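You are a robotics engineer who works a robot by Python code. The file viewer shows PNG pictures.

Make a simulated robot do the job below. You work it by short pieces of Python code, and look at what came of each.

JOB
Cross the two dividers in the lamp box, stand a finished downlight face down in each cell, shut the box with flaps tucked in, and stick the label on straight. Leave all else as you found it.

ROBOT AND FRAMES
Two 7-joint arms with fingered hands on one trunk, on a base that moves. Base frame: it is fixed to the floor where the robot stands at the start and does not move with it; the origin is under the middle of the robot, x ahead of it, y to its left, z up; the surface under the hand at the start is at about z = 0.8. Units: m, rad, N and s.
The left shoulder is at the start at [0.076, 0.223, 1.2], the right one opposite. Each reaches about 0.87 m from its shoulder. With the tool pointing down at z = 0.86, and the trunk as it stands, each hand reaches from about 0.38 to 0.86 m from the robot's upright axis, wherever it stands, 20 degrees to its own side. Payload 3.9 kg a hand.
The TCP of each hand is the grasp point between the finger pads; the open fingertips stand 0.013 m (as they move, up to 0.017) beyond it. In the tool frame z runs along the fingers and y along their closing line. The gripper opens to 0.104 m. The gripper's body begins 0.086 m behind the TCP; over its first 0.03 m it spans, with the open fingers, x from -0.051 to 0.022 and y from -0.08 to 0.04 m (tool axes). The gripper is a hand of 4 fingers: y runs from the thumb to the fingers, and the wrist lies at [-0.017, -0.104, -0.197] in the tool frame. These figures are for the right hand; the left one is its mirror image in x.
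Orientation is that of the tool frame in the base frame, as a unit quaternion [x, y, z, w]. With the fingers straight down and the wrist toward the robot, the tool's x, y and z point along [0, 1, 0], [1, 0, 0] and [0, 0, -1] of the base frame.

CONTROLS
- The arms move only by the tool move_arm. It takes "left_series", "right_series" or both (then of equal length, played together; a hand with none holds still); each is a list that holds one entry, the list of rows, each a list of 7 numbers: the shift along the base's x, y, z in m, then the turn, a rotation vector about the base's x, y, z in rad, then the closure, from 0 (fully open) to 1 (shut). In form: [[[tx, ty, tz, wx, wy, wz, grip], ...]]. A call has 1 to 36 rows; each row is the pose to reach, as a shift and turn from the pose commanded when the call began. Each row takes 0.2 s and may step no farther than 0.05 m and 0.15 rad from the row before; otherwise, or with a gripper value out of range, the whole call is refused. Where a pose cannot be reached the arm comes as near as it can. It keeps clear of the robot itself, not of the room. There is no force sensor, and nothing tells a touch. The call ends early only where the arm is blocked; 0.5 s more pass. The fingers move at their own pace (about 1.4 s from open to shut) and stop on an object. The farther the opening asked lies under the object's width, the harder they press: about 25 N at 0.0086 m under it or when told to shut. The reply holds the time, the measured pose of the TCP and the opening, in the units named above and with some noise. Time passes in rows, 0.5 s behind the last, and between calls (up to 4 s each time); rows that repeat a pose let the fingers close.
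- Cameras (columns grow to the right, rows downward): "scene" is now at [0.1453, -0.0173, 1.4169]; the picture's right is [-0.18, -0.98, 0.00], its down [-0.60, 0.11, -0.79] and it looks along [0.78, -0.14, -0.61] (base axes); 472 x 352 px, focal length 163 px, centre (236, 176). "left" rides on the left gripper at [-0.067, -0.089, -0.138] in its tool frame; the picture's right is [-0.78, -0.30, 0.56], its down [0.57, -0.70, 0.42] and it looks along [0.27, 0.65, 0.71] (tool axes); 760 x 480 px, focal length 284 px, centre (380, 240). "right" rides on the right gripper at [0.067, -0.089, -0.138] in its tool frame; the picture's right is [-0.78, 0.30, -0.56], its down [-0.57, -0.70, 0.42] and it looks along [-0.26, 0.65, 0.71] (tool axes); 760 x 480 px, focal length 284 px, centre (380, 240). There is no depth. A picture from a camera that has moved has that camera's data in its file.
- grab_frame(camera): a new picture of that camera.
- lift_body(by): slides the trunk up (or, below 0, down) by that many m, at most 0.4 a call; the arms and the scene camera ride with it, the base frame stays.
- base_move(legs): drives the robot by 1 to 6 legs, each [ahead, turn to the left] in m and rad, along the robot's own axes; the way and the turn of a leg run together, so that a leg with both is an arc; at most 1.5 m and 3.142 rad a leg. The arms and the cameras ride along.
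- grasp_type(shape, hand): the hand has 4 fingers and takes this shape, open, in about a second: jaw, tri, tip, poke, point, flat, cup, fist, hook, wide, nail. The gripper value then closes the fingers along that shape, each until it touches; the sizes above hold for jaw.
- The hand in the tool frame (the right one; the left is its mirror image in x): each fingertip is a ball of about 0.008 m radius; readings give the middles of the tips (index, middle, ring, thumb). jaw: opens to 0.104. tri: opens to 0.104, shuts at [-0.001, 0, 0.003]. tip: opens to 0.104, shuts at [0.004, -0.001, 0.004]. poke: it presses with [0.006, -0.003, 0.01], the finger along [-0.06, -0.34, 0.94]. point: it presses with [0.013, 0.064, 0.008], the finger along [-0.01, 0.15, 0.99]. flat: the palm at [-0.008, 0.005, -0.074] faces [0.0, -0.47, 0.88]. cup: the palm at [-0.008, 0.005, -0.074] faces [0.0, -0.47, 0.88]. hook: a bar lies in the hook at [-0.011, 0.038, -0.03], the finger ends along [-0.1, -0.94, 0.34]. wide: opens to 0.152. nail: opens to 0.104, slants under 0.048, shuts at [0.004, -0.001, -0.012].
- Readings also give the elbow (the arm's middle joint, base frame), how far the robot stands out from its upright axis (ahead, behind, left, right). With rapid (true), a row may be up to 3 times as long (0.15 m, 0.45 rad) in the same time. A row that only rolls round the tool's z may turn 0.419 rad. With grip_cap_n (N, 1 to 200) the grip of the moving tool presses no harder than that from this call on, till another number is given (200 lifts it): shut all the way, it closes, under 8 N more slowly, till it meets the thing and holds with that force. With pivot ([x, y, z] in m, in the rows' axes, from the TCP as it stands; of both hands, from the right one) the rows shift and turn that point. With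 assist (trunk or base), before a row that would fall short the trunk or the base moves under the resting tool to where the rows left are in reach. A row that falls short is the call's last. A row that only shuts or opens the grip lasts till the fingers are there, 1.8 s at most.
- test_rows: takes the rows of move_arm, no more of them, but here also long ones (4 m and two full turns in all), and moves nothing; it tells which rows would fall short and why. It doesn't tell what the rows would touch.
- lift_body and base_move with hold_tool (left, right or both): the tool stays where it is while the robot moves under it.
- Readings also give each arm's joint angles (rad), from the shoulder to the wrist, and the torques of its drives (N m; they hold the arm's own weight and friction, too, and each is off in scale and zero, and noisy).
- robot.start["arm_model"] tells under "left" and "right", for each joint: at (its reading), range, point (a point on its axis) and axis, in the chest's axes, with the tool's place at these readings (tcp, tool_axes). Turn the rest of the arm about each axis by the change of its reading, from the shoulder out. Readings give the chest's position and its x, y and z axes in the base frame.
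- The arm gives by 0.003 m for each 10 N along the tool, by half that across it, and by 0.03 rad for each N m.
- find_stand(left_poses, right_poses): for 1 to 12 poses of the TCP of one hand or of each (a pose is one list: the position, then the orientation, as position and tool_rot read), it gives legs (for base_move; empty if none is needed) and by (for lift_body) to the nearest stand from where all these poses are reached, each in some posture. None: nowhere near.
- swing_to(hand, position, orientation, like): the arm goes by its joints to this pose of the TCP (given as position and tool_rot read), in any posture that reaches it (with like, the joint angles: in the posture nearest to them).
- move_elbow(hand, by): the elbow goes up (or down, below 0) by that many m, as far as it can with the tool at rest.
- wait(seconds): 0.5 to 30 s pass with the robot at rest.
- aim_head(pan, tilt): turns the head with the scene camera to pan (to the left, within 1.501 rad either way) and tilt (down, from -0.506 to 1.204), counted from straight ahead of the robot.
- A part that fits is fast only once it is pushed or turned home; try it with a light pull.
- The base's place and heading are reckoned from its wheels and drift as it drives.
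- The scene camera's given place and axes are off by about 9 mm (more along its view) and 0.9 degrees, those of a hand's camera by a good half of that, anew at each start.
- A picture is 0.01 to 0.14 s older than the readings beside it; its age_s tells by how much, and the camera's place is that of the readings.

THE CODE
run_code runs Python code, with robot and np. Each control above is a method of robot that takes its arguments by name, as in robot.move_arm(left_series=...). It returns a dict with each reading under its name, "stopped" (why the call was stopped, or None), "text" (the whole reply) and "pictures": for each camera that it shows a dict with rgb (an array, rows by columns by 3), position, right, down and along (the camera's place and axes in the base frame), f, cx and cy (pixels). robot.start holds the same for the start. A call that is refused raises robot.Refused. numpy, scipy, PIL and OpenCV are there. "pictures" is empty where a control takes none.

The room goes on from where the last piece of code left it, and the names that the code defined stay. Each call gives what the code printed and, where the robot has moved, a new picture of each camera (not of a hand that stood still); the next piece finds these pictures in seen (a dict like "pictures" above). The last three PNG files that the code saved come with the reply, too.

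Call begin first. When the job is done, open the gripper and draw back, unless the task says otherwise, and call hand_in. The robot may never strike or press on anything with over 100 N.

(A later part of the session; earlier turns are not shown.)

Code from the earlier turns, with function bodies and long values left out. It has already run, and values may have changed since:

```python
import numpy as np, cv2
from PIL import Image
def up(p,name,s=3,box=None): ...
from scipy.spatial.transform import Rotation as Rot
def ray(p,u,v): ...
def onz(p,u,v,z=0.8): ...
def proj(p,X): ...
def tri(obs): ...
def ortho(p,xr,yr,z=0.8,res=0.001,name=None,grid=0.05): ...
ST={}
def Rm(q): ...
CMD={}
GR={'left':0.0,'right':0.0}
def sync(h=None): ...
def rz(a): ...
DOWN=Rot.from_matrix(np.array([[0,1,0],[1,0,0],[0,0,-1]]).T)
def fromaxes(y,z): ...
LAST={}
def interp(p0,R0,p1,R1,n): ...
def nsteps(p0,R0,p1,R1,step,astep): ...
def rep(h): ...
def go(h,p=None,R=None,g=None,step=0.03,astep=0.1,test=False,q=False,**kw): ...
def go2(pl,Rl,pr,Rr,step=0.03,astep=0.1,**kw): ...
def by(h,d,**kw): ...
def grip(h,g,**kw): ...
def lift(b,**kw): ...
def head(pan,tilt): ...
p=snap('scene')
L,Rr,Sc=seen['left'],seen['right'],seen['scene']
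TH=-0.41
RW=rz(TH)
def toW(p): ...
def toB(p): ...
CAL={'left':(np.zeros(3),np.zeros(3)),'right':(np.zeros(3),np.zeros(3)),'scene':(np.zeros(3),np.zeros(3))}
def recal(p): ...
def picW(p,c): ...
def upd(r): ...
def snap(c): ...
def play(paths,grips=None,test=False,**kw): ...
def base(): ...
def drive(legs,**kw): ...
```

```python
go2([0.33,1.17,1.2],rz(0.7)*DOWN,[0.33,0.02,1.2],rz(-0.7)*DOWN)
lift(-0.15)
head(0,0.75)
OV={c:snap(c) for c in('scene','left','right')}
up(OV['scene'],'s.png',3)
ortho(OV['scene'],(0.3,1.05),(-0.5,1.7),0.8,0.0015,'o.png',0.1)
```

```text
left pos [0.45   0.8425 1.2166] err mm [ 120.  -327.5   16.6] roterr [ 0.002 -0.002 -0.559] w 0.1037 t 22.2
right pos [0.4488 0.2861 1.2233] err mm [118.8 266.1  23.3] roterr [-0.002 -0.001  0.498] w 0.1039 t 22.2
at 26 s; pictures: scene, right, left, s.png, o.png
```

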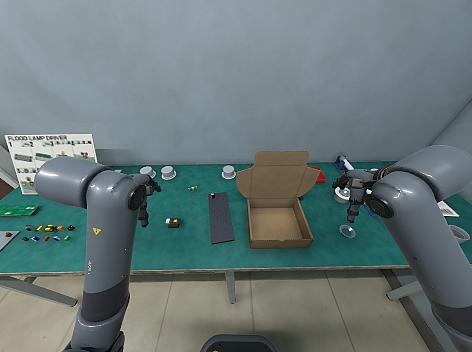

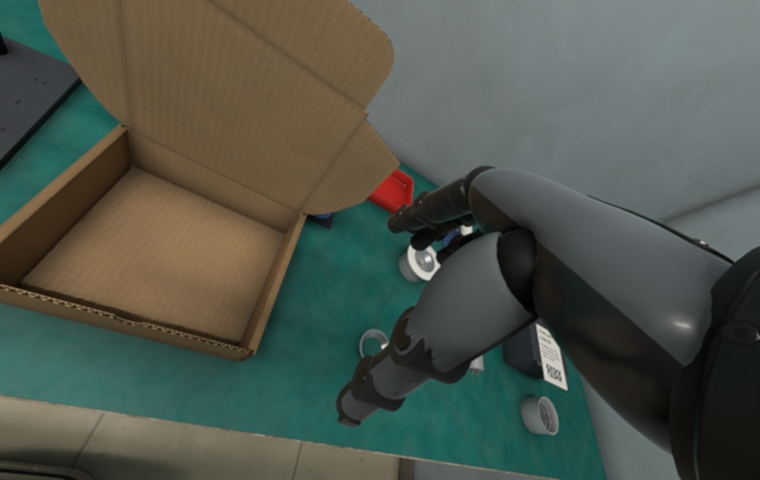

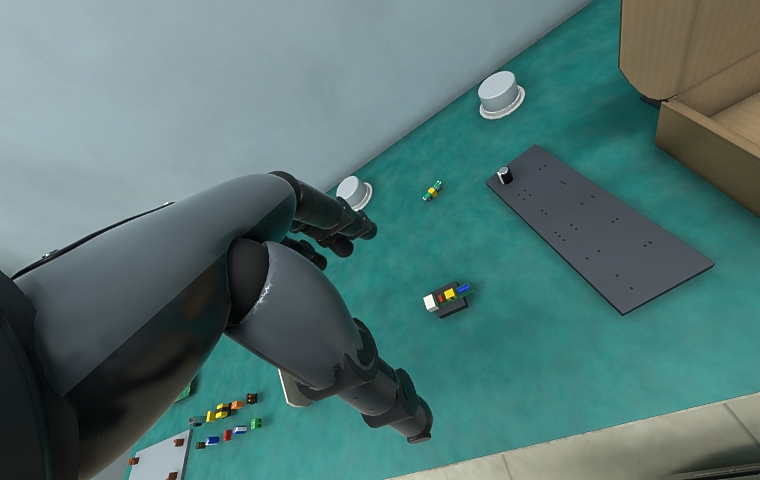

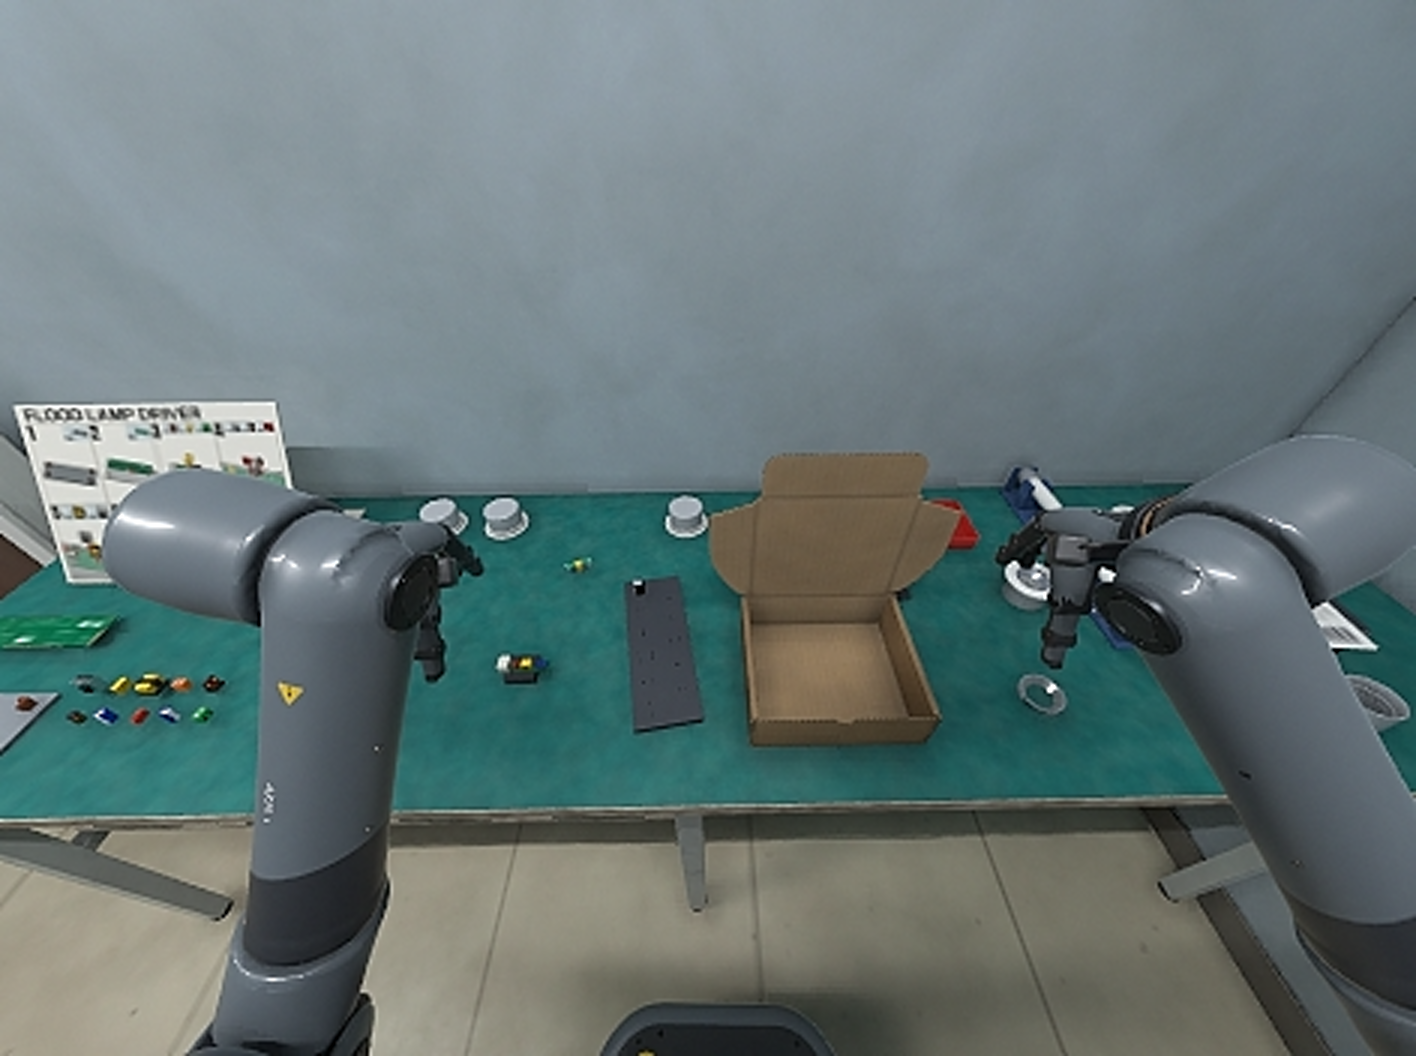

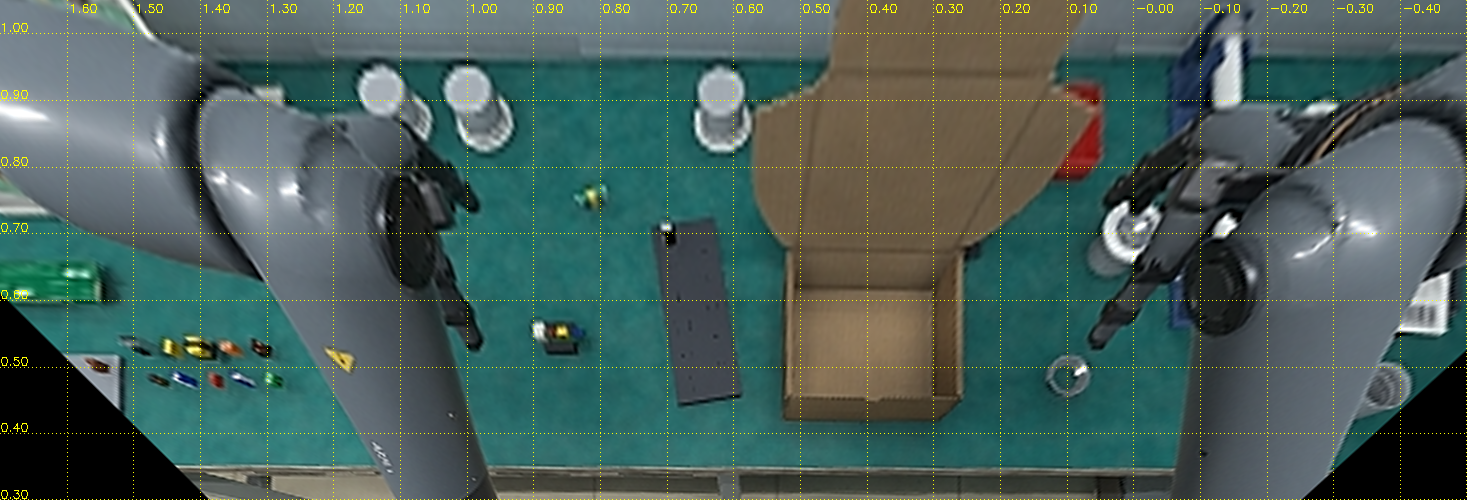

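```python
class Short(Exception): pass
def extra(r):
    skip=('time_s','left_','right_','trunk travel','robot x','stands out','chest','head pan')
    return '\n'.join(l for l in r['text'].split('\n') if not l.startswith(skip))
def play(paths,grips=None,test=False,tol=0.012,soft=False,**kw):
    n=len(next(iter(paths.values()))); r=None
    for i0 in range(0,n,36):
        a={}
        for h,pl in paths.items():
            p0,R0=CMD[h]; rows=[]
            for i,(p,R) in enumerate(pl[i0:i0+36]):
                g=GR[h] if not grips or h not in grips else (grips[h] if np.isscalar(grips[h]) else grips[h][i0+i])
                rows.append([float(x) for x in (*toB(p-p0),*toB((R*R0.inv()).as_rotvec()),g)])
            a[h+'_series']=[rows]
        if test:
            return robot.test_rows(**a)['text'].split('\n'+list(paths)[0]+' fingertips')[0]
        r=upd(robot.move_arm(**a,**kw))
        bad=False
        for h,pl in paths.items():
            CMD[h]=pl[i0:i0+36][-1]; GR[h]=a[h+'_series'][0][-1][6]
            if np.linalg.norm(ST[h+'_position']-CMD[h][0])>tol or (Rm(ST[h+'_tool_rot'])*CMD[h][1].inv()).magnitude()>0.12: bad=True
        e=extra(r)
        if e.strip(): print('MSG:',e)
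        if r['stopped'] or bad:
            print('STOPPED:',r['stopped'])
            for h in paths: rep(h); sync(h)
            if not soft: raise Short()
            break
    return r
print(go('left',[0.33,1.17,1.07],rz(0.7)*DOWN,test=True))
print(go('right',[0.33,0.02,1.07],rz(-0.7)*DOWN,test=True))
print(ST['left_joint angles'],ST['right_joint angles'])
go('right',[0.33,0.02,1.07],rz(-0.7)*DOWN)
go('left',[0.33,1.17,1.07],rz(0.7)*DOWN)
```

```text
left hand would fall short: row 1, 2, 3, 4, 5, 6, 7, 8, 9, 10, 11, 12 (row 1: joint 4, 6 at its end (1 is at the shoulder); short by 0.01 m and 0.017 rad; another posture of the arm reaches the last pose; with assist the robot looks for a place from which the rows are in reach)
every row is in reach
[0.145, 0.239, -0.082, 2.508, 0.056, -2.002, 0.372] [0.068, 0.709, 0.021, 2.508, 0.501, -1.836, 0.691]
MSG: right joints allow a turn about the tool's z of: [0.524, -3.84]
right pos [0.3275 0.0198 1.0697] err mm [-2.5 -0.2 -0.3] roterr [0.004 0.001 0.001] w 0.1039 t 28.1
MSG: left hand out of reach, approached as far as the arm can: row 1 (row 1: joint 4, 6 at its end (1 is at the shoulder); short by 0.011 m and 0.017 rad)
left joints allow a turn about the tool's z of: [0.175, 0.0]
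STOPPED: None
left pos [0.441  0.8619 1.0667] err mm [ 111.  -308.1   -3.3] roterr [ 0.001 -0.013 -0.534] w 0.1037 t 28.7
Traceback (most recent call last):
  File "code9", line 35, in <module>
    go('left',[0.33,1.17,1.07],rz(0.7)*DOWN)
    ~~^^^^^^^^^^^^^^^^^^^^^^^^^^^^^^^^^^^^^^
  File "code4", line 49, in go
    r=play({h:interp(p0,R0,p,R,n)},None if g is None else {h:g},test=test,**kw)
  File "code9", line 28, in play
    if not soft: raise Short()
                 ^^^^^^^^^^^^^
Short
at 29 s; pictures: scene, right, left
```

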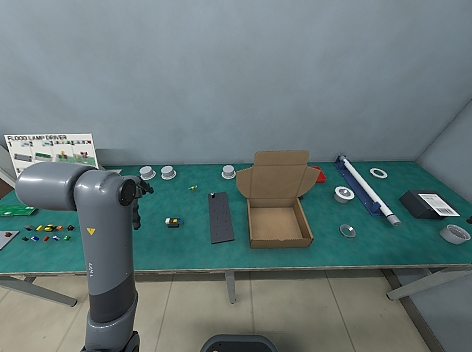

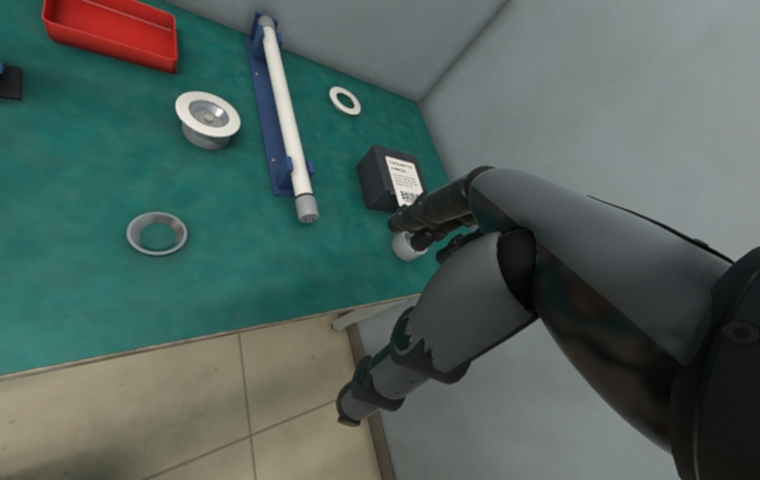

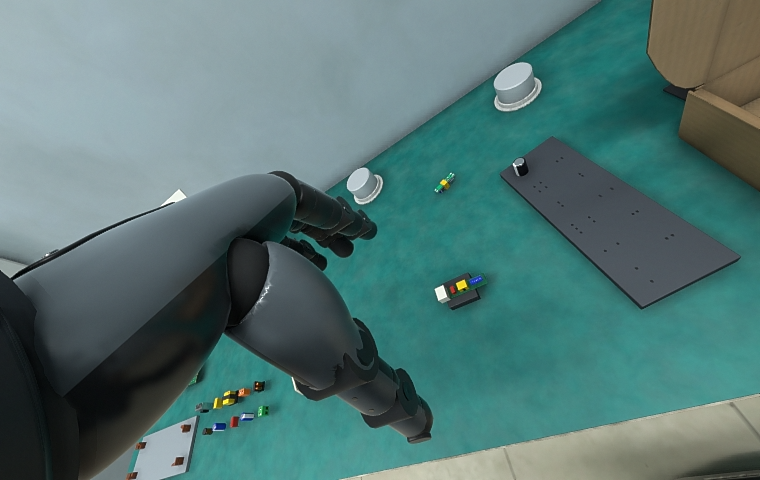

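```python
AM=robot.start['arm_model']
def fk(h,q,chest=None,yaw=None,full=False):
    m=AM[h]; R=np.eye(3); t=np.zeros(3); pts=[];axs=[]
    for i in range(7):
        a=np.array(m['axis'][i]);a=a/np.linalg.norm(a);pt=np.array(m['point'][i])
        pts.append(R@pt+t);axs.append(R@a)
        Ri=Rot.from_rotvec(a*(q[i]-m['at'][i])).as_matrix()
        t=t+R@(pt-Ri@pt); R=R@Ri
    p=R@np.array(m['tcp'])+t; Rt=R@np.array(m['tool_axes']).T
    if chest is None: chest=ST['chest position']
    if yaw is None: yaw=base()[2]
    C=rz(yaw).as_matrix()
    if full: return C@p+chest,C@Rt,np.array(pts)@C.T+chest,np.array(axs)@C.T
    return C@p+chest,Rot.from_matrix(C@Rt)
def ik(h,p,R,q0,chest=None,yaw=None,it=60,marg=0.05):
    rg=np.array(AM[h]['range']); lo,hi=rg[:,0]+marg,rg[:,1]-marg
    q=np.clip(np.array(q0,float),lo,hi); Rd=R.as_matrix()
    for k in range(it):
        pp,Rt,pts,axs=fk(h,q,chest,yaw,True)
        e=np.r_[p-pp,0.3*Rot.from_matrix(Rd@Rt.T).as_rotvec()]
        if np.linalg.norm(e)<2e-4: break
        J=np.r_[np.cross(axs,pp-pts).T,0.3*axs.T]
        for _ in range(3):
            dq=J.T@np.linalg.solve(J@J.T+1e-3*np.eye(6),e)
            bad=((q<=lo+1e-6)&(dq<0))|((q>=hi-1e-6)&(dq>0))
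            if not bad.any(): break
            J[:,bad]=0
        s=np.abs(dq).max()
        q=np.clip(q+dq*min(1,0.4/max(s,1e-9)),lo,hi)
    return q,np.linalg.norm(e)
def margin(h,q):
    rg=np.array(AM[h]['range']); return np.minimum(q-rg[:,0],rg[:,1]-q)
for h in('left','right'):
    p,R=fk(h,ST[h+'_joint angles']); print(p-ST[h+'_position'],(R*Rm(ST[h+'_tool_rot']).inv()).as_rotvec())
go('left',[0.52,0.95,1.07],rz(0.15)*DOWN)
go('left',[0.5,1.25,1.07],rz(0.15)*DOWN)
print(ST['left_joint angles'])
OV={c:snap(c) for c in('scene','left','right')}
up(OV['scene'],'s.png',3)
```

```text
[ 0.0001 -0.0017 -0.0009] [ 0.001   0.0001 -0.0019]
[-0.0011 -0.0002  0.0006] [ 0.0016 -0.0001 -0.0014]
MSG: left joints allow a turn about the tool's z of: [3.84, -1.745]
left pos [0.5211 0.9488 1.0695] err mm [ 1.1 -1.2 -0.5] roterr [-0.001  0.003  0.003] w 0.1037 t 30.1
MSG: left joints allow a turn about the tool's z of: [0.873, -2.618]
left pos [0.5039 1.2515 1.0692] err mm [ 3.9  1.5 -0.8] roterr [0.004 0.003 0.003] w 0.1037 t 32.8
[0.389, 0.798, 0.702, 1.431, 0.644, -1.648, -0.361]
at 33 s; pictures: scene, left, s.png
```

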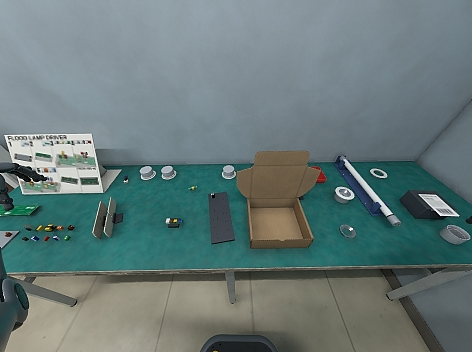

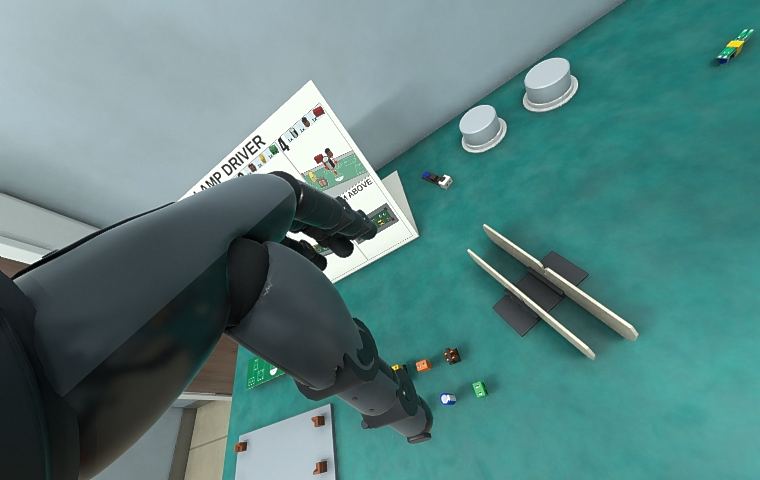

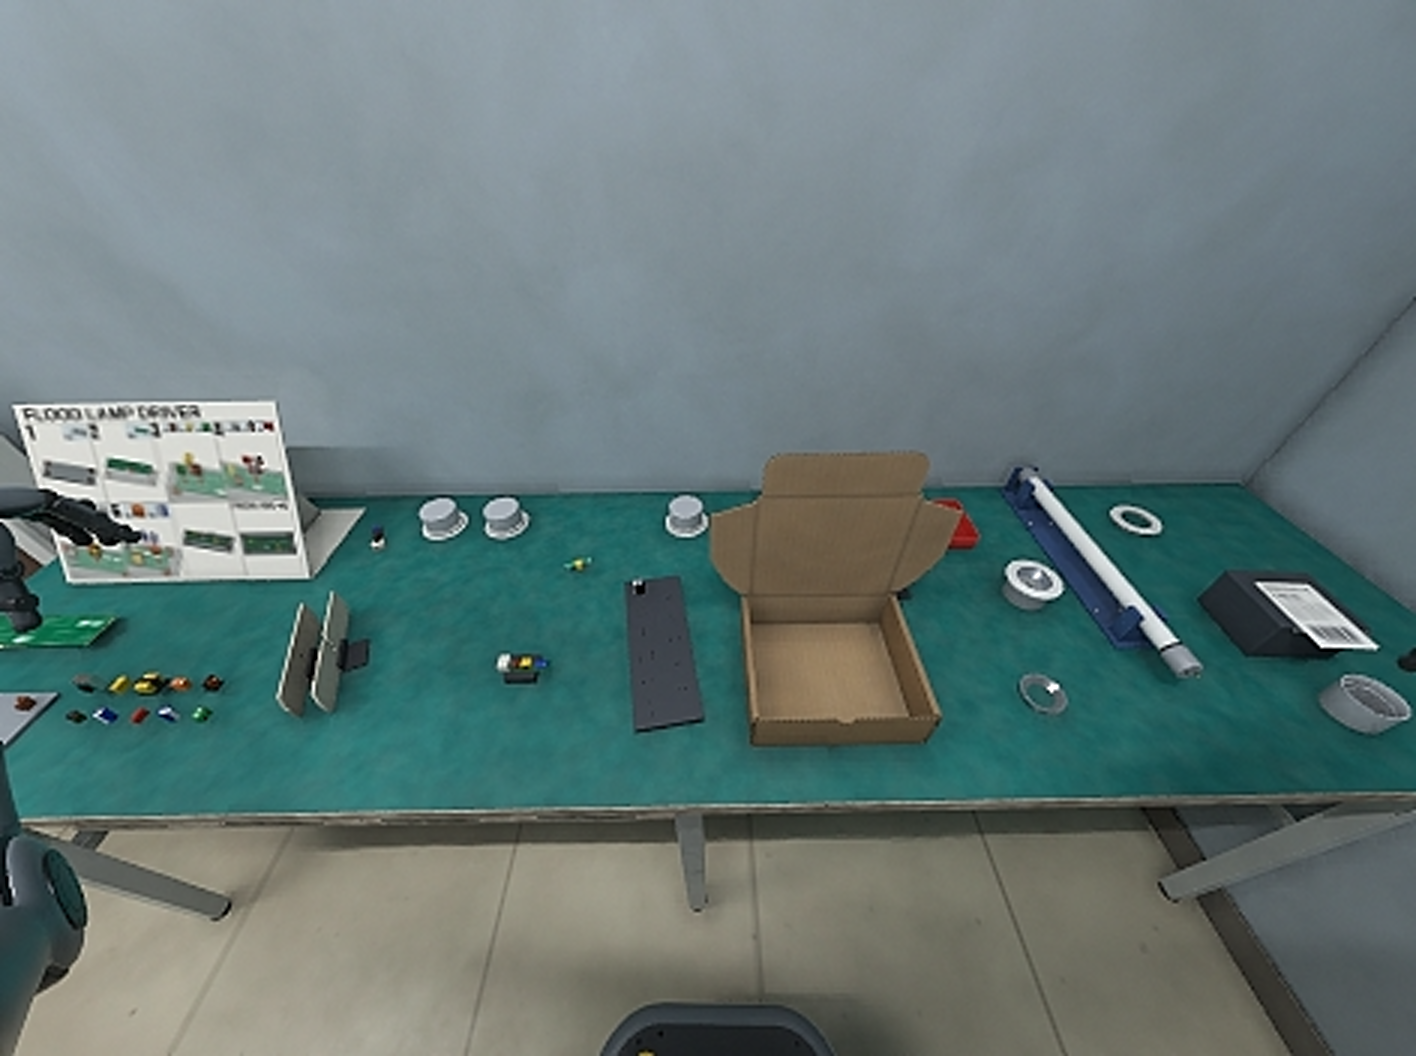

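```python
def extra(r):
    skip=('time_s','left_','right_','trunk travel','robot x','stands out','chest','head pan','left joints allow','right joints allow')
    return '\n'.join(l for l in r['text'].split('\n') if not l.startswith(skip))
def rx(a): return Rot.from_rotvec([a,0,0])
def ry(a): return Rot.from_rotvec([0,a,0])
def view(h,p,R,**kw):
    go(h,p,R,q=True,**kw); upd(robot.wait(seconds=0.5)); return snap(h)
LV=[OV['left']]
for p,R in [([0.52,1.2,0.98],rz(0.5)*DOWN),([0.52,1.05,0.97],rz(1.2)*DOWN),([0.58,1.0,0.98],rz(1.7)*ry(0.2)*DOWN),([0.6,1.0,1.05],rz(0.9)*ry(0.2)*DOWN),([0.6,1.15,1.02],rz(0.0)*ry(0.1)*DOWN),([0.58,1.25,1.0],rz(-0.4)*DOWN)]:
    t=go('left',p,R,test=True); print(t)
    if t.startswith('every'):
        LV.append(view('left',p,R)); print(ST['left_joint angles'])
def sheet(ps,name,n=2,s=1.0):
    ims=[p['rgb'] if isinstance(p,dict) else p for p in ps]
    H=max(i.shape[0] for i in ims);W=max(i.shape[1] for i in ims)
    ims=[np.pad(i,((0,H-i.shape[0]),(0,W-i.shape[1]),(0,0))) for i in ims]
    while len(ims)%n: ims.append(np.zeros_like(ims[0]))
    im=np.vstack([np.hstack(ims[i:i+n]) for i in range(0,len(ims),n)])
    if s!=1: im=cv2.resize(im,None,fx=s,fy=s,interpolation=cv2.INTER_CUBIC)
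    Image.fromarray(im).save(name)
sheet(LV[1:],'a.png')
```

```text
every row is in reach
[0.271, 0.518, 0.586, 1.609, 0.284, -1.468, 0.038]
every row is in reach
[0.286, 0.192, 0.25, 1.803, -0.429, -1.752, 0.874]
every row is in reach
[0.654, 0.126, 0.339, 1.393, -0.532, -1.979, 1.328]
every row is in reach
[0.674, 0.271, 0.286, 1.552, -0.213, -1.92, 0.62]
every row is in reach
[0.606, 0.604, 0.506, 1.297, 0.447, -1.614, -0.386]
every row is in reach
[0.873, 0.967, 0.456, 0.496, 0.813, -1.466, -1.129]
at 47 s; pictures: scene, left, a.png
```

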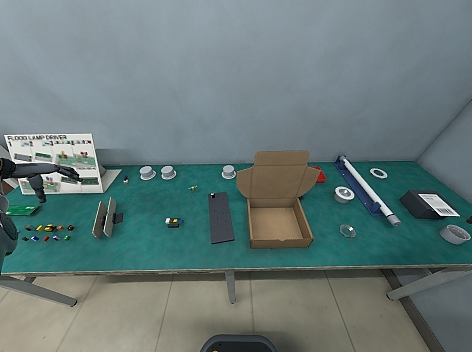

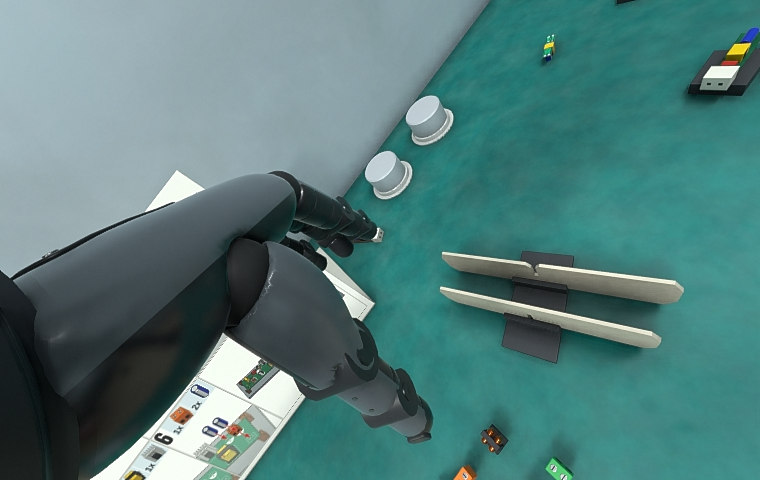

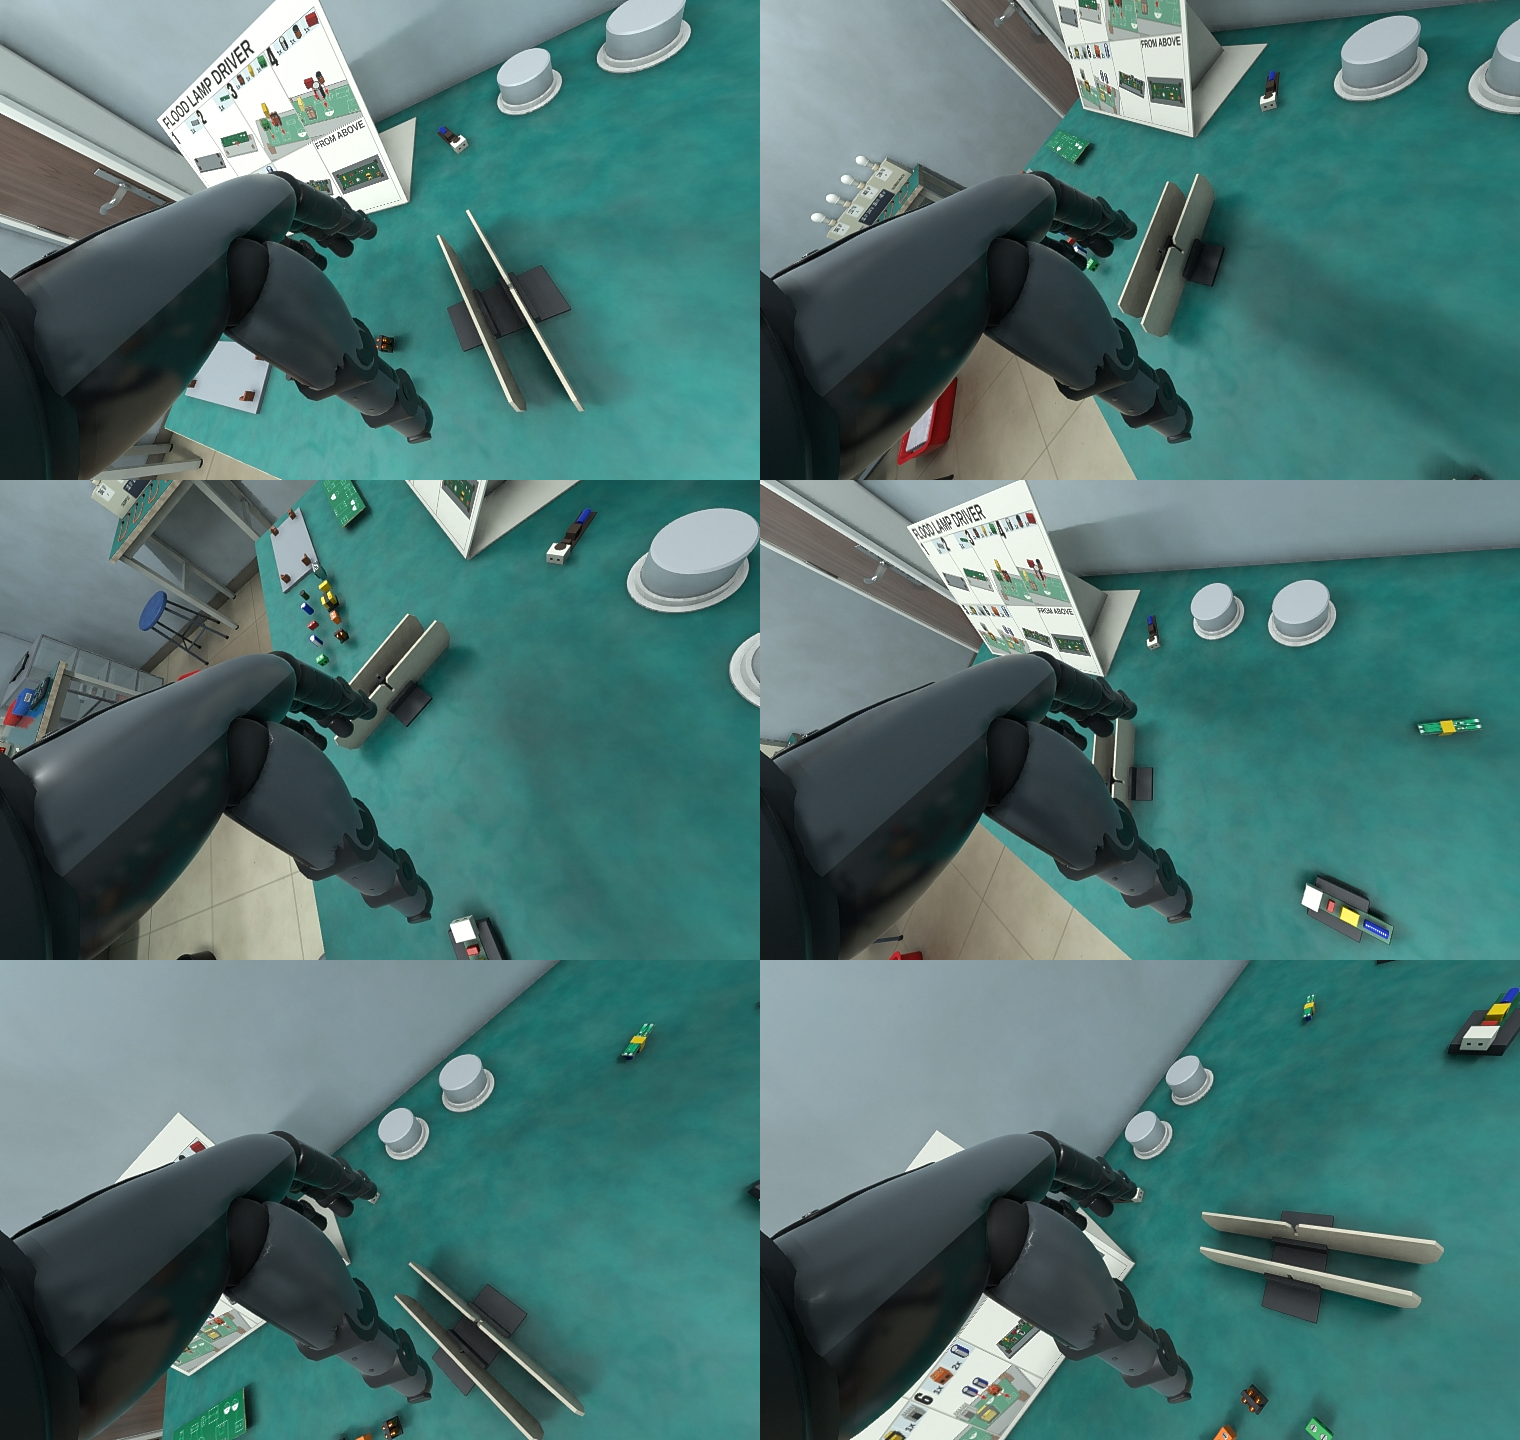

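```python
from scipy.optimize import least_squares
Z0=0.8
def greenmask(rgb):
    r,g,b=[cv2.GaussianBlur(rgb[...,i].astype(np.float32),(0,0),1.0) for i in range(3)]
    m=((g>1.35*r+5)&(g>0.93*b)&(b>0.7*g)&(g>45)).astype(np.uint8)
    return cv2.erode(m,np.ones((7,7),np.uint8))
def rect(p,xr,yr,z,res=0.001):
    xs=np.arange(xr[1],xr[0],-res);ys=np.arange(yr[1],yr[0],-res)
    Y,X=np.meshgrid(ys,xs);Pw=np.stack([X,Y,np.full_like(X,z)],-1)
    uv=proj(p,Pw).astype(np.float32);w=(Pw-p['position'])@p['along'];uv[w<=0.02]=-10
    g=cv2.remap(np.log(p['rgb'][...,1].astype(np.float32)+p['rgb'][...,2]+10),uv[...,0]-0.5,uv[...,1]-0.5,cv2.INTER_LINEAR)
    m=cv2.remap(greenmask(p['rgb']),uv[...,0]-0.5,uv[...,1]-0.5,cv2.INTER_NEAREST).astype(np.float32)
    m*=np.linalg.norm(Pw-p['position'],axis=-1)<0.62
    f=lambda s:cv2.GaussianBlur(g*m,(0,0),s)/(cv2.GaussianBlur(m,(0,0),s)+1e-6)
    return (f(1.5)-f(6))*m,m,Pw
def matches(ps,xr,yr,z,hw=24,sr=14,stp=30,thr=0.7,pairs=None):
    Rs=[rect(p,xr,yr,z) for p in ps]; out=[]
    H,W=Rs[0][0].shape
    for i in range(len(ps)):
      for j in range(i+1,len(ps)):
        if pairs is not None and (i,j) not in pairs: continue
        a,ma,Pw=Rs[i];b,mb,_=Rs[j]
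        for r in range(hw+sr,H-hw-sr,stp):
          for c in range(hw+sr,W-hw-sr,stp):
            if ma[r-hw:r+hw+1,c-hw:c+hw+1].min()<1 or mb[r-hw-4:r+hw+5,c-hw-4:c+hw+5].min()<1: continue
            s=cv2.matchTemplate(b[r-hw-sr:r+hw+sr+1,c-hw-sr:c+hw+sr+1],a[r-hw:r+hw+1,c-hw:c+hw+1],cv2.TM_CCOEFF_NORMED)
            k=np.unravel_index(s.argmax(),s.shape)
            if s[k]<thr or min(k)==0 or max(k)==2*sr: continue
            f=lambda l,m_,r_:(l-r_)/(2*(l-2*m_+r_))
            dr=k[0]-sr+f(s[k[0]-1,k[1]],s[k],s[k[0]+1,k[1]]);dc=k[1]-sr+f(s[k[0],k[1]-1],s[k],s[k[0],k[1]+1])
            X=Pw[r,c];X2=X-np.array([dr,dc,0])*0.001
            out.append((i,j,*proj(ps[i],X),*proj(ps[j],X2)))
    return np.array(out)
def onzv(p,uv,z):
    d=p['along']+np.outer((uv[:,0]-p['cx'])/p['f'],p['right'])+np.outer((uv[:,1]-p['cy'])/p['f'],p['down'])
    return p['position']+d*((z-p['position'][2])/d[:,2])[:,None]
def calib(ps,M,cams,z0,fixz=False):
    def res(x):
        for k,c in enumerate(cams): CAL[c]=(x[1+6*k:4+6*k].copy(),x[4+6*k:7+6*k].copy())
        for p in ps: recal(p)
        z=z0 if fixz else x[0]
        A=np.zeros((len(M),3));B=A.copy()
        for i,p in enumerate(ps):
            s=M[:,0]==i;A[s]=onzv(p,M[s,2:4],z)
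            s=M[:,1]==i;B[s]=onzv(p,M[s,4:6],z)
        pr=np.concatenate([np.r_[x[1+6*k:4+6*k]/0.005,x[4+6*k:7+6*k]/0.01] for k in range(len(cams))])
        return np.r_[((A-B)[:,:2]*1000).ravel(),pr,(x[0]-z0)/0.02]
    x0=np.r_[z0,np.concatenate([np.r_[CAL[c][0],CAL[c][1]] for c in cams])]
    print('before rms',np.sqrt(np.mean(res(x0)[:2*len(M)]**2)))
    s=least_squares(res,x0,loss='soft_l1',x_scale=0.01); r=res(s.x)[:2*len(M)]
    print('n',len(M),'rms',np.sqrt(np.mean(r**2)),'med',np.median(abs(r)),'x',s.x)
    return s.x[0]
for it in range(2):
    M=matches(LV,(0.35,0.97),(0.75,1.45),Z0)
    Z0=calib(LV,M,['left'],Z0)
```

```text
before rms 5.757477642671053
n 1121 rms 0.7178798288502154 med 0.47434066034668376 x [ 0.8081 -0.0026 -0.0064 -0.0019  0.0078 -0.0013 -0.0103]
before rms 0.7346783437130932
n 1139 rms 0.7223722491320723 med 0.487082635507341 x [ 0.808  -0.0024 -0.0061 -0.002   0.0088 -0.0015 -0.0104]
at 47 s; pictures: none, as the robot has not moved
```

```python
def crop(p,box,s=4,name=None,pts=None,lines=None,tick=20,gain=1.0):
    im=p['rgb'][box[1]:box[3],box[0]:box[2]]
    if gain!=1: im=np.clip(255*(im/255.)**(1/gain),0,255).astype(np.uint8)
    im=np.ascontiguousarray(cv2.resize(im,None,fx=s,fy=s,interpolation=cv2.INTER_CUBIC))
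    if tick:
        for u in range(-(-box[0]//tick)*tick,box[2],tick):
            x=int((u-box[0])*s);cv2.line(im,(x,0),(x,8),(255,255,0));cv2.putText(im,str(u),(x+2,18),0,0.4,(255,255,0))
        for v in range(-(-box[1]//tick)*tick,box[3],tick):
            y=int((v-box[1])*s);cv2.line(im,(0,y),(8,y),(255,255,0));cv2.putText(im,str(v),(10,y+4),0,0.4,(255,255,0))
    T=lambda X:np.round((proj(p,X)-box[:2])*s).astype(int)
    if pts is not None:
        for X in pts: cv2.circle(im,tuple(int(a) for a in T(X)),3,(255,0,0),1)
    if lines is not None:
        for Ln in lines: cv2.polylines(im,[T(np.array(Ln)).astype(np.int32).reshape(-1,1,2)],False,(255,0,255),1)
    if name: Image.fromarray(im).save(name)
    return im
crop(LV[6],(430,230,700,370),5,'a.png')
crop(LV[2],(340,160,480,350),6,'b.png')
crop(LV[1],(420,200,600,420),5,'c.png')
```

```text
at 47 s; pictures: a.png, b.png, c.png
```

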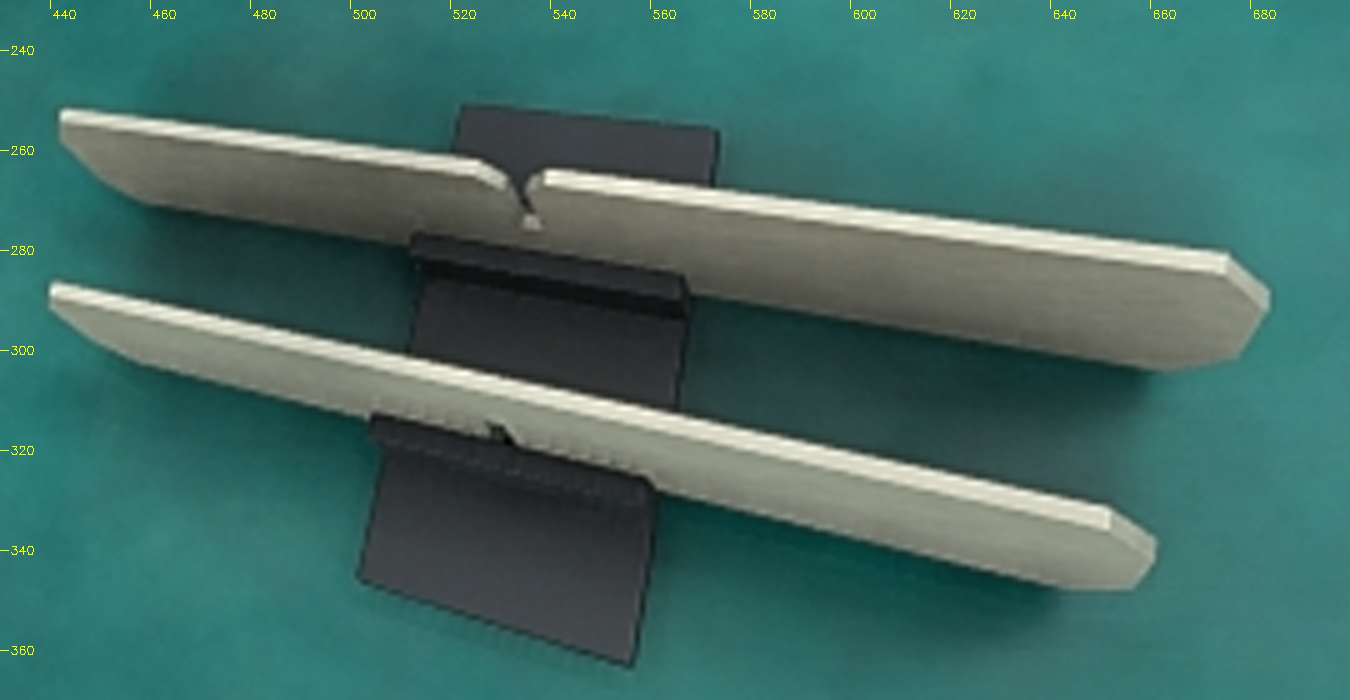

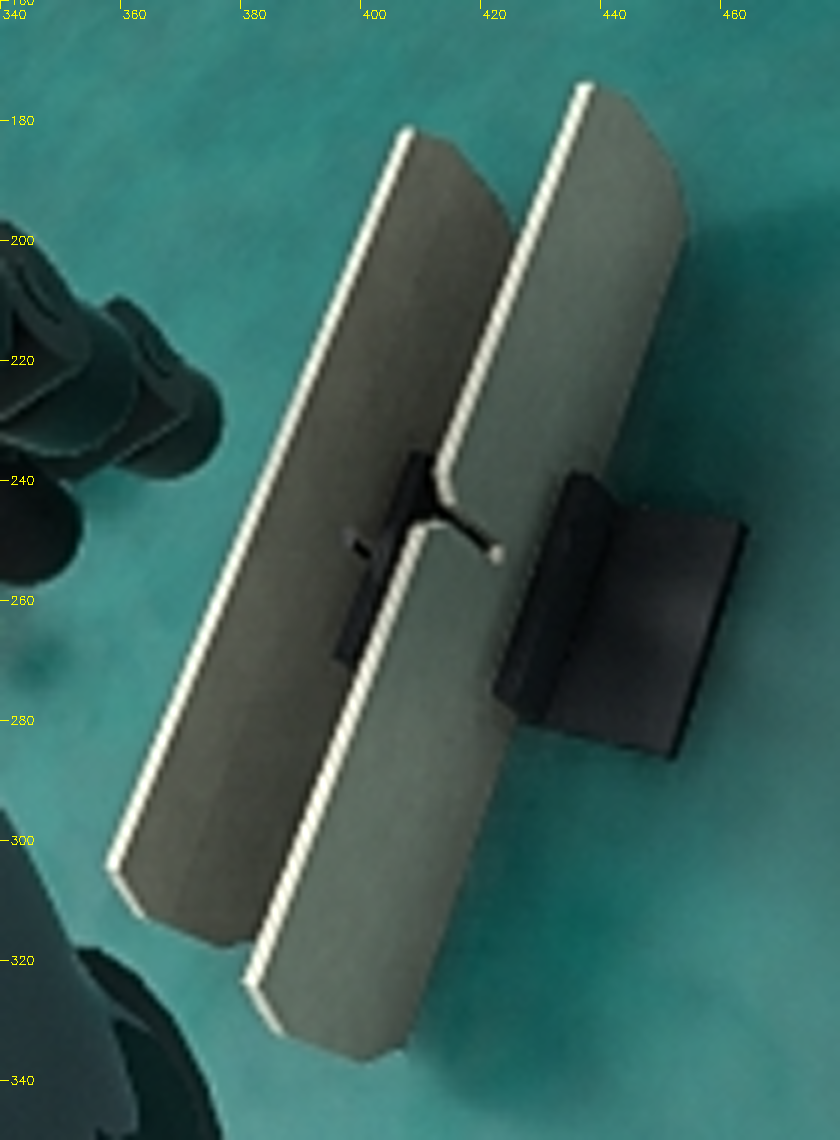

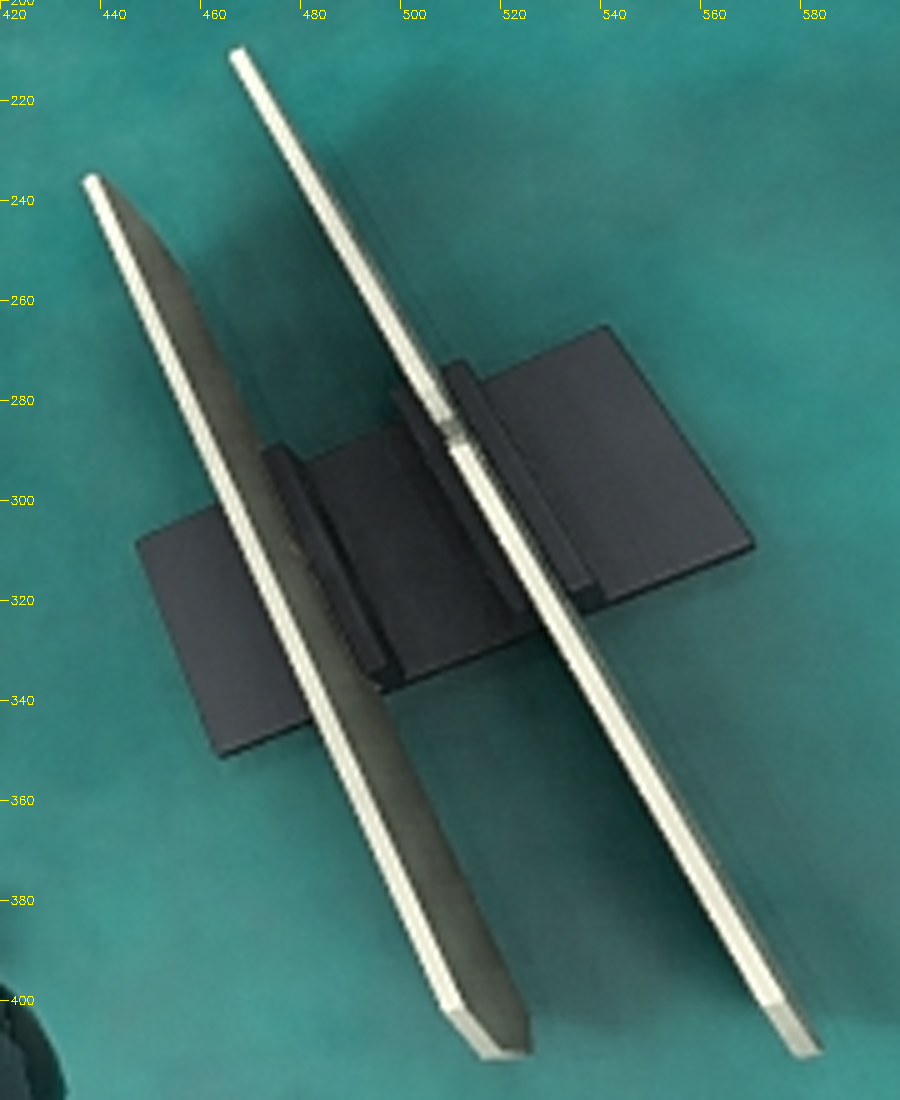

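```python
def cp(p,box0,s): return lambda x,y:(p,box0[0]+x/s,box0[1]+y/s)
a=cp(LV[6],(430,230),5);b=cp(LV[2],(340,160),6);c=cp(LV[1],(420,200),5)
D={}
for nm,o in dict(Afar=[a(62,116),b(586,84),c(236,50)],Anear=[a(1226,263),b(252,984),c(773,1003)],Anear2=[a(1269,301),b(283,1034),c(808,1055)],
  Aslot=[a(532,222),b(496,553)],Alip=[a(545,177),b(415,533),c(459,445)],
  Bfar=[a(52,290),b(408,129),c(90,177)],Bnear=[a(1109,517),b(114,868),c(452,1009)],Bnear2=[a(1155,549),b(142,916),c(490,1057)],
  r1=[a(462,105),b(748,524),c(607,325)],r2=[a(719,130),b(672,755),c(755,543)],r3=[a(359,577),c(136,542)],r4=[a(634,664),c(219,756)]).items():
    X,e=tri(o);D[nm]=X;print(nm,X,e)
for k in 'AB':
    d=D[k+'far']-D[k+'near'];print(k,np.linalg.norm(d),np.arctan2(d[1],d[0]),(D[k+'far']+D[k+'near'])/2)
def onplane(p,u,v,P0,n):
    o,d=ray(p,u,v);n=np.array(n,float);return o+d*((P0-o)@n)/(d@n)
d=D['Afar']-D['Anear'];d[2]=0;d/=np.linalg.norm(d);n=np.array([-d[1],d[0],0]);c0=(D['Afar']+D['Anear'])/2
for q in [a(1226,273),a(1269,311),a(1238,358),a(1158,373),a(62,124),a(140,203),a(477,176),a(545,185),a(506,189),a(525,193),a(523,229),a(541,231)]:
    X=onplane(*q,c0+n*0.002,n);print(np.round([(X-c0)@d,X[2]],4))
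```

```text
Afar [0.6576 1.183  0.8648] [array([ 0.6, -0.1]), array([ 0.3, -0.1]), array([-0.8, -0. ])]
Anear [0.4866 1.1111 0.8654] [array([ 0.8, -0. ]), array([0.1, 0. ]), array([-0.6, -0.5])]
Anear2 [0.481  1.1087 0.8517] [array([ 0.6, -0.1]), array([0.1, 0.2]), array([-0.8, -0.6])]
Aslot [0.5726 1.1477 0.8389] [array([0.2, 0.1]), array([ 0.1, -0.2])]
Alip [0.5661 1.1448 0.866 ] [array([ 1.5, -0.1]), array([ 0.6, -0.7]), array([-0.9,  0.2])]
Bfar [0.6331 1.216  0.8646] [array([ 0.6, -0.1]), array([0.3, 0.2]), array([-0.8, -0.3])]
Bnear [0.4804 1.1517 0.865 ] [array([0.7, 0.2]), array([0.1, 0. ]), array([-0.3, -0.6])]
Bnear2 [0.4747 1.1496 0.852 ] [array([1. , 0.2]), array([0.1, 0. ]), array([-0.4, -0.7])]
r1 [0.6086 1.1246 0.8108] [array([0.6, 0. ]), array([ 0.2, -0.1]), array([-0.5, -0.3])]
r2 [0.5629 1.1055 0.8119] [array([0.6, 0. ]), array([ 0.2, -0. ]), array([-0.5, -0.3])]
r3 [0.5667 1.2253 0.8094] [array([0.4, 0.3]), array([-0. , -0.4])]
r4 [0.5209 1.206  0.8093] [array([0.2, 0.2]), array([-0. , -0.2])]
A 0.18556037943734482 0.3982578058156012 [0.5721 1.1471 0.8651]
B 0.16563961030939725 0.3987357267504606 [0.5567 1.1839 0.8648]
[-0.0923  0.8665]
[-0.0985  0.8527]
[-0.0985  0.828 ]
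[-0.091   0.8127]
[0.0931 0.8643]
[0.0938 0.8134]
[0.0058 0.8659]
[-0.0055  0.8659]
[0.0017 0.8609]
[-0.0014  0.8601]
[0.0023 0.8387]
[-0.001   0.8391]
at 47 s; pictures: none, as the robot has not moved
```

```python
go('left',[0.55,1.1,1.05],rz(0.0)*DOWN,q=True)
RV=[snap('right')]
for p,R in [([0.48,0.08,1.0],rz(-0.3)*DOWN),([0.52,0.12,0.98],rz(0.4)*DOWN),([0.52,0.2,1.0],rz(0.9)*DOWN),([0.48,0.3,1.0],rz(0.0)*DOWN),([0.47,0.38,0.98],rz(-0.5)*DOWN),([0.5,0.42,1.0],rz(0.5)*ry(0.1)*DOWN),([0.5,0.52,1.0],rz(-0.6)*DOWN)]:
    t=go('right',p,R,test=True); print(t)
    if t.startswith('every'):
        RV.append(view('right',p,R)); print(ST['right_joint angles'])
sheet(RV[1:],'a.png')
```

```text
every row is in reach
[0.049, 0.529, 0.422, 2.021, 0.48, -1.574, 0.143]
every row is in reach
[0.152, 0.642, 0.377, 1.81, 0.946, -1.557, -0.454]
every row is in reach
[0.246, 0.675, 0.278, 1.833, 1.192, -1.723, -0.7]
every row is in reach
[0.019, 0.428, -0.035, 2.342, 0.328, -1.653, 0.307]
every row is in reach
[0.079, 0.262, -0.433, 2.265, -0.267, -1.829, 0.864]
every row is in reach
[0.26, 0.375, -0.236, 2.22, 0.52, -1.754, 0.094]
every row is in reach
[0.372, -0.002, -0.66, 1.943, -0.442, -2.012, 1.105]
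at 67 s; pictures: scene, right, left, a.png
```

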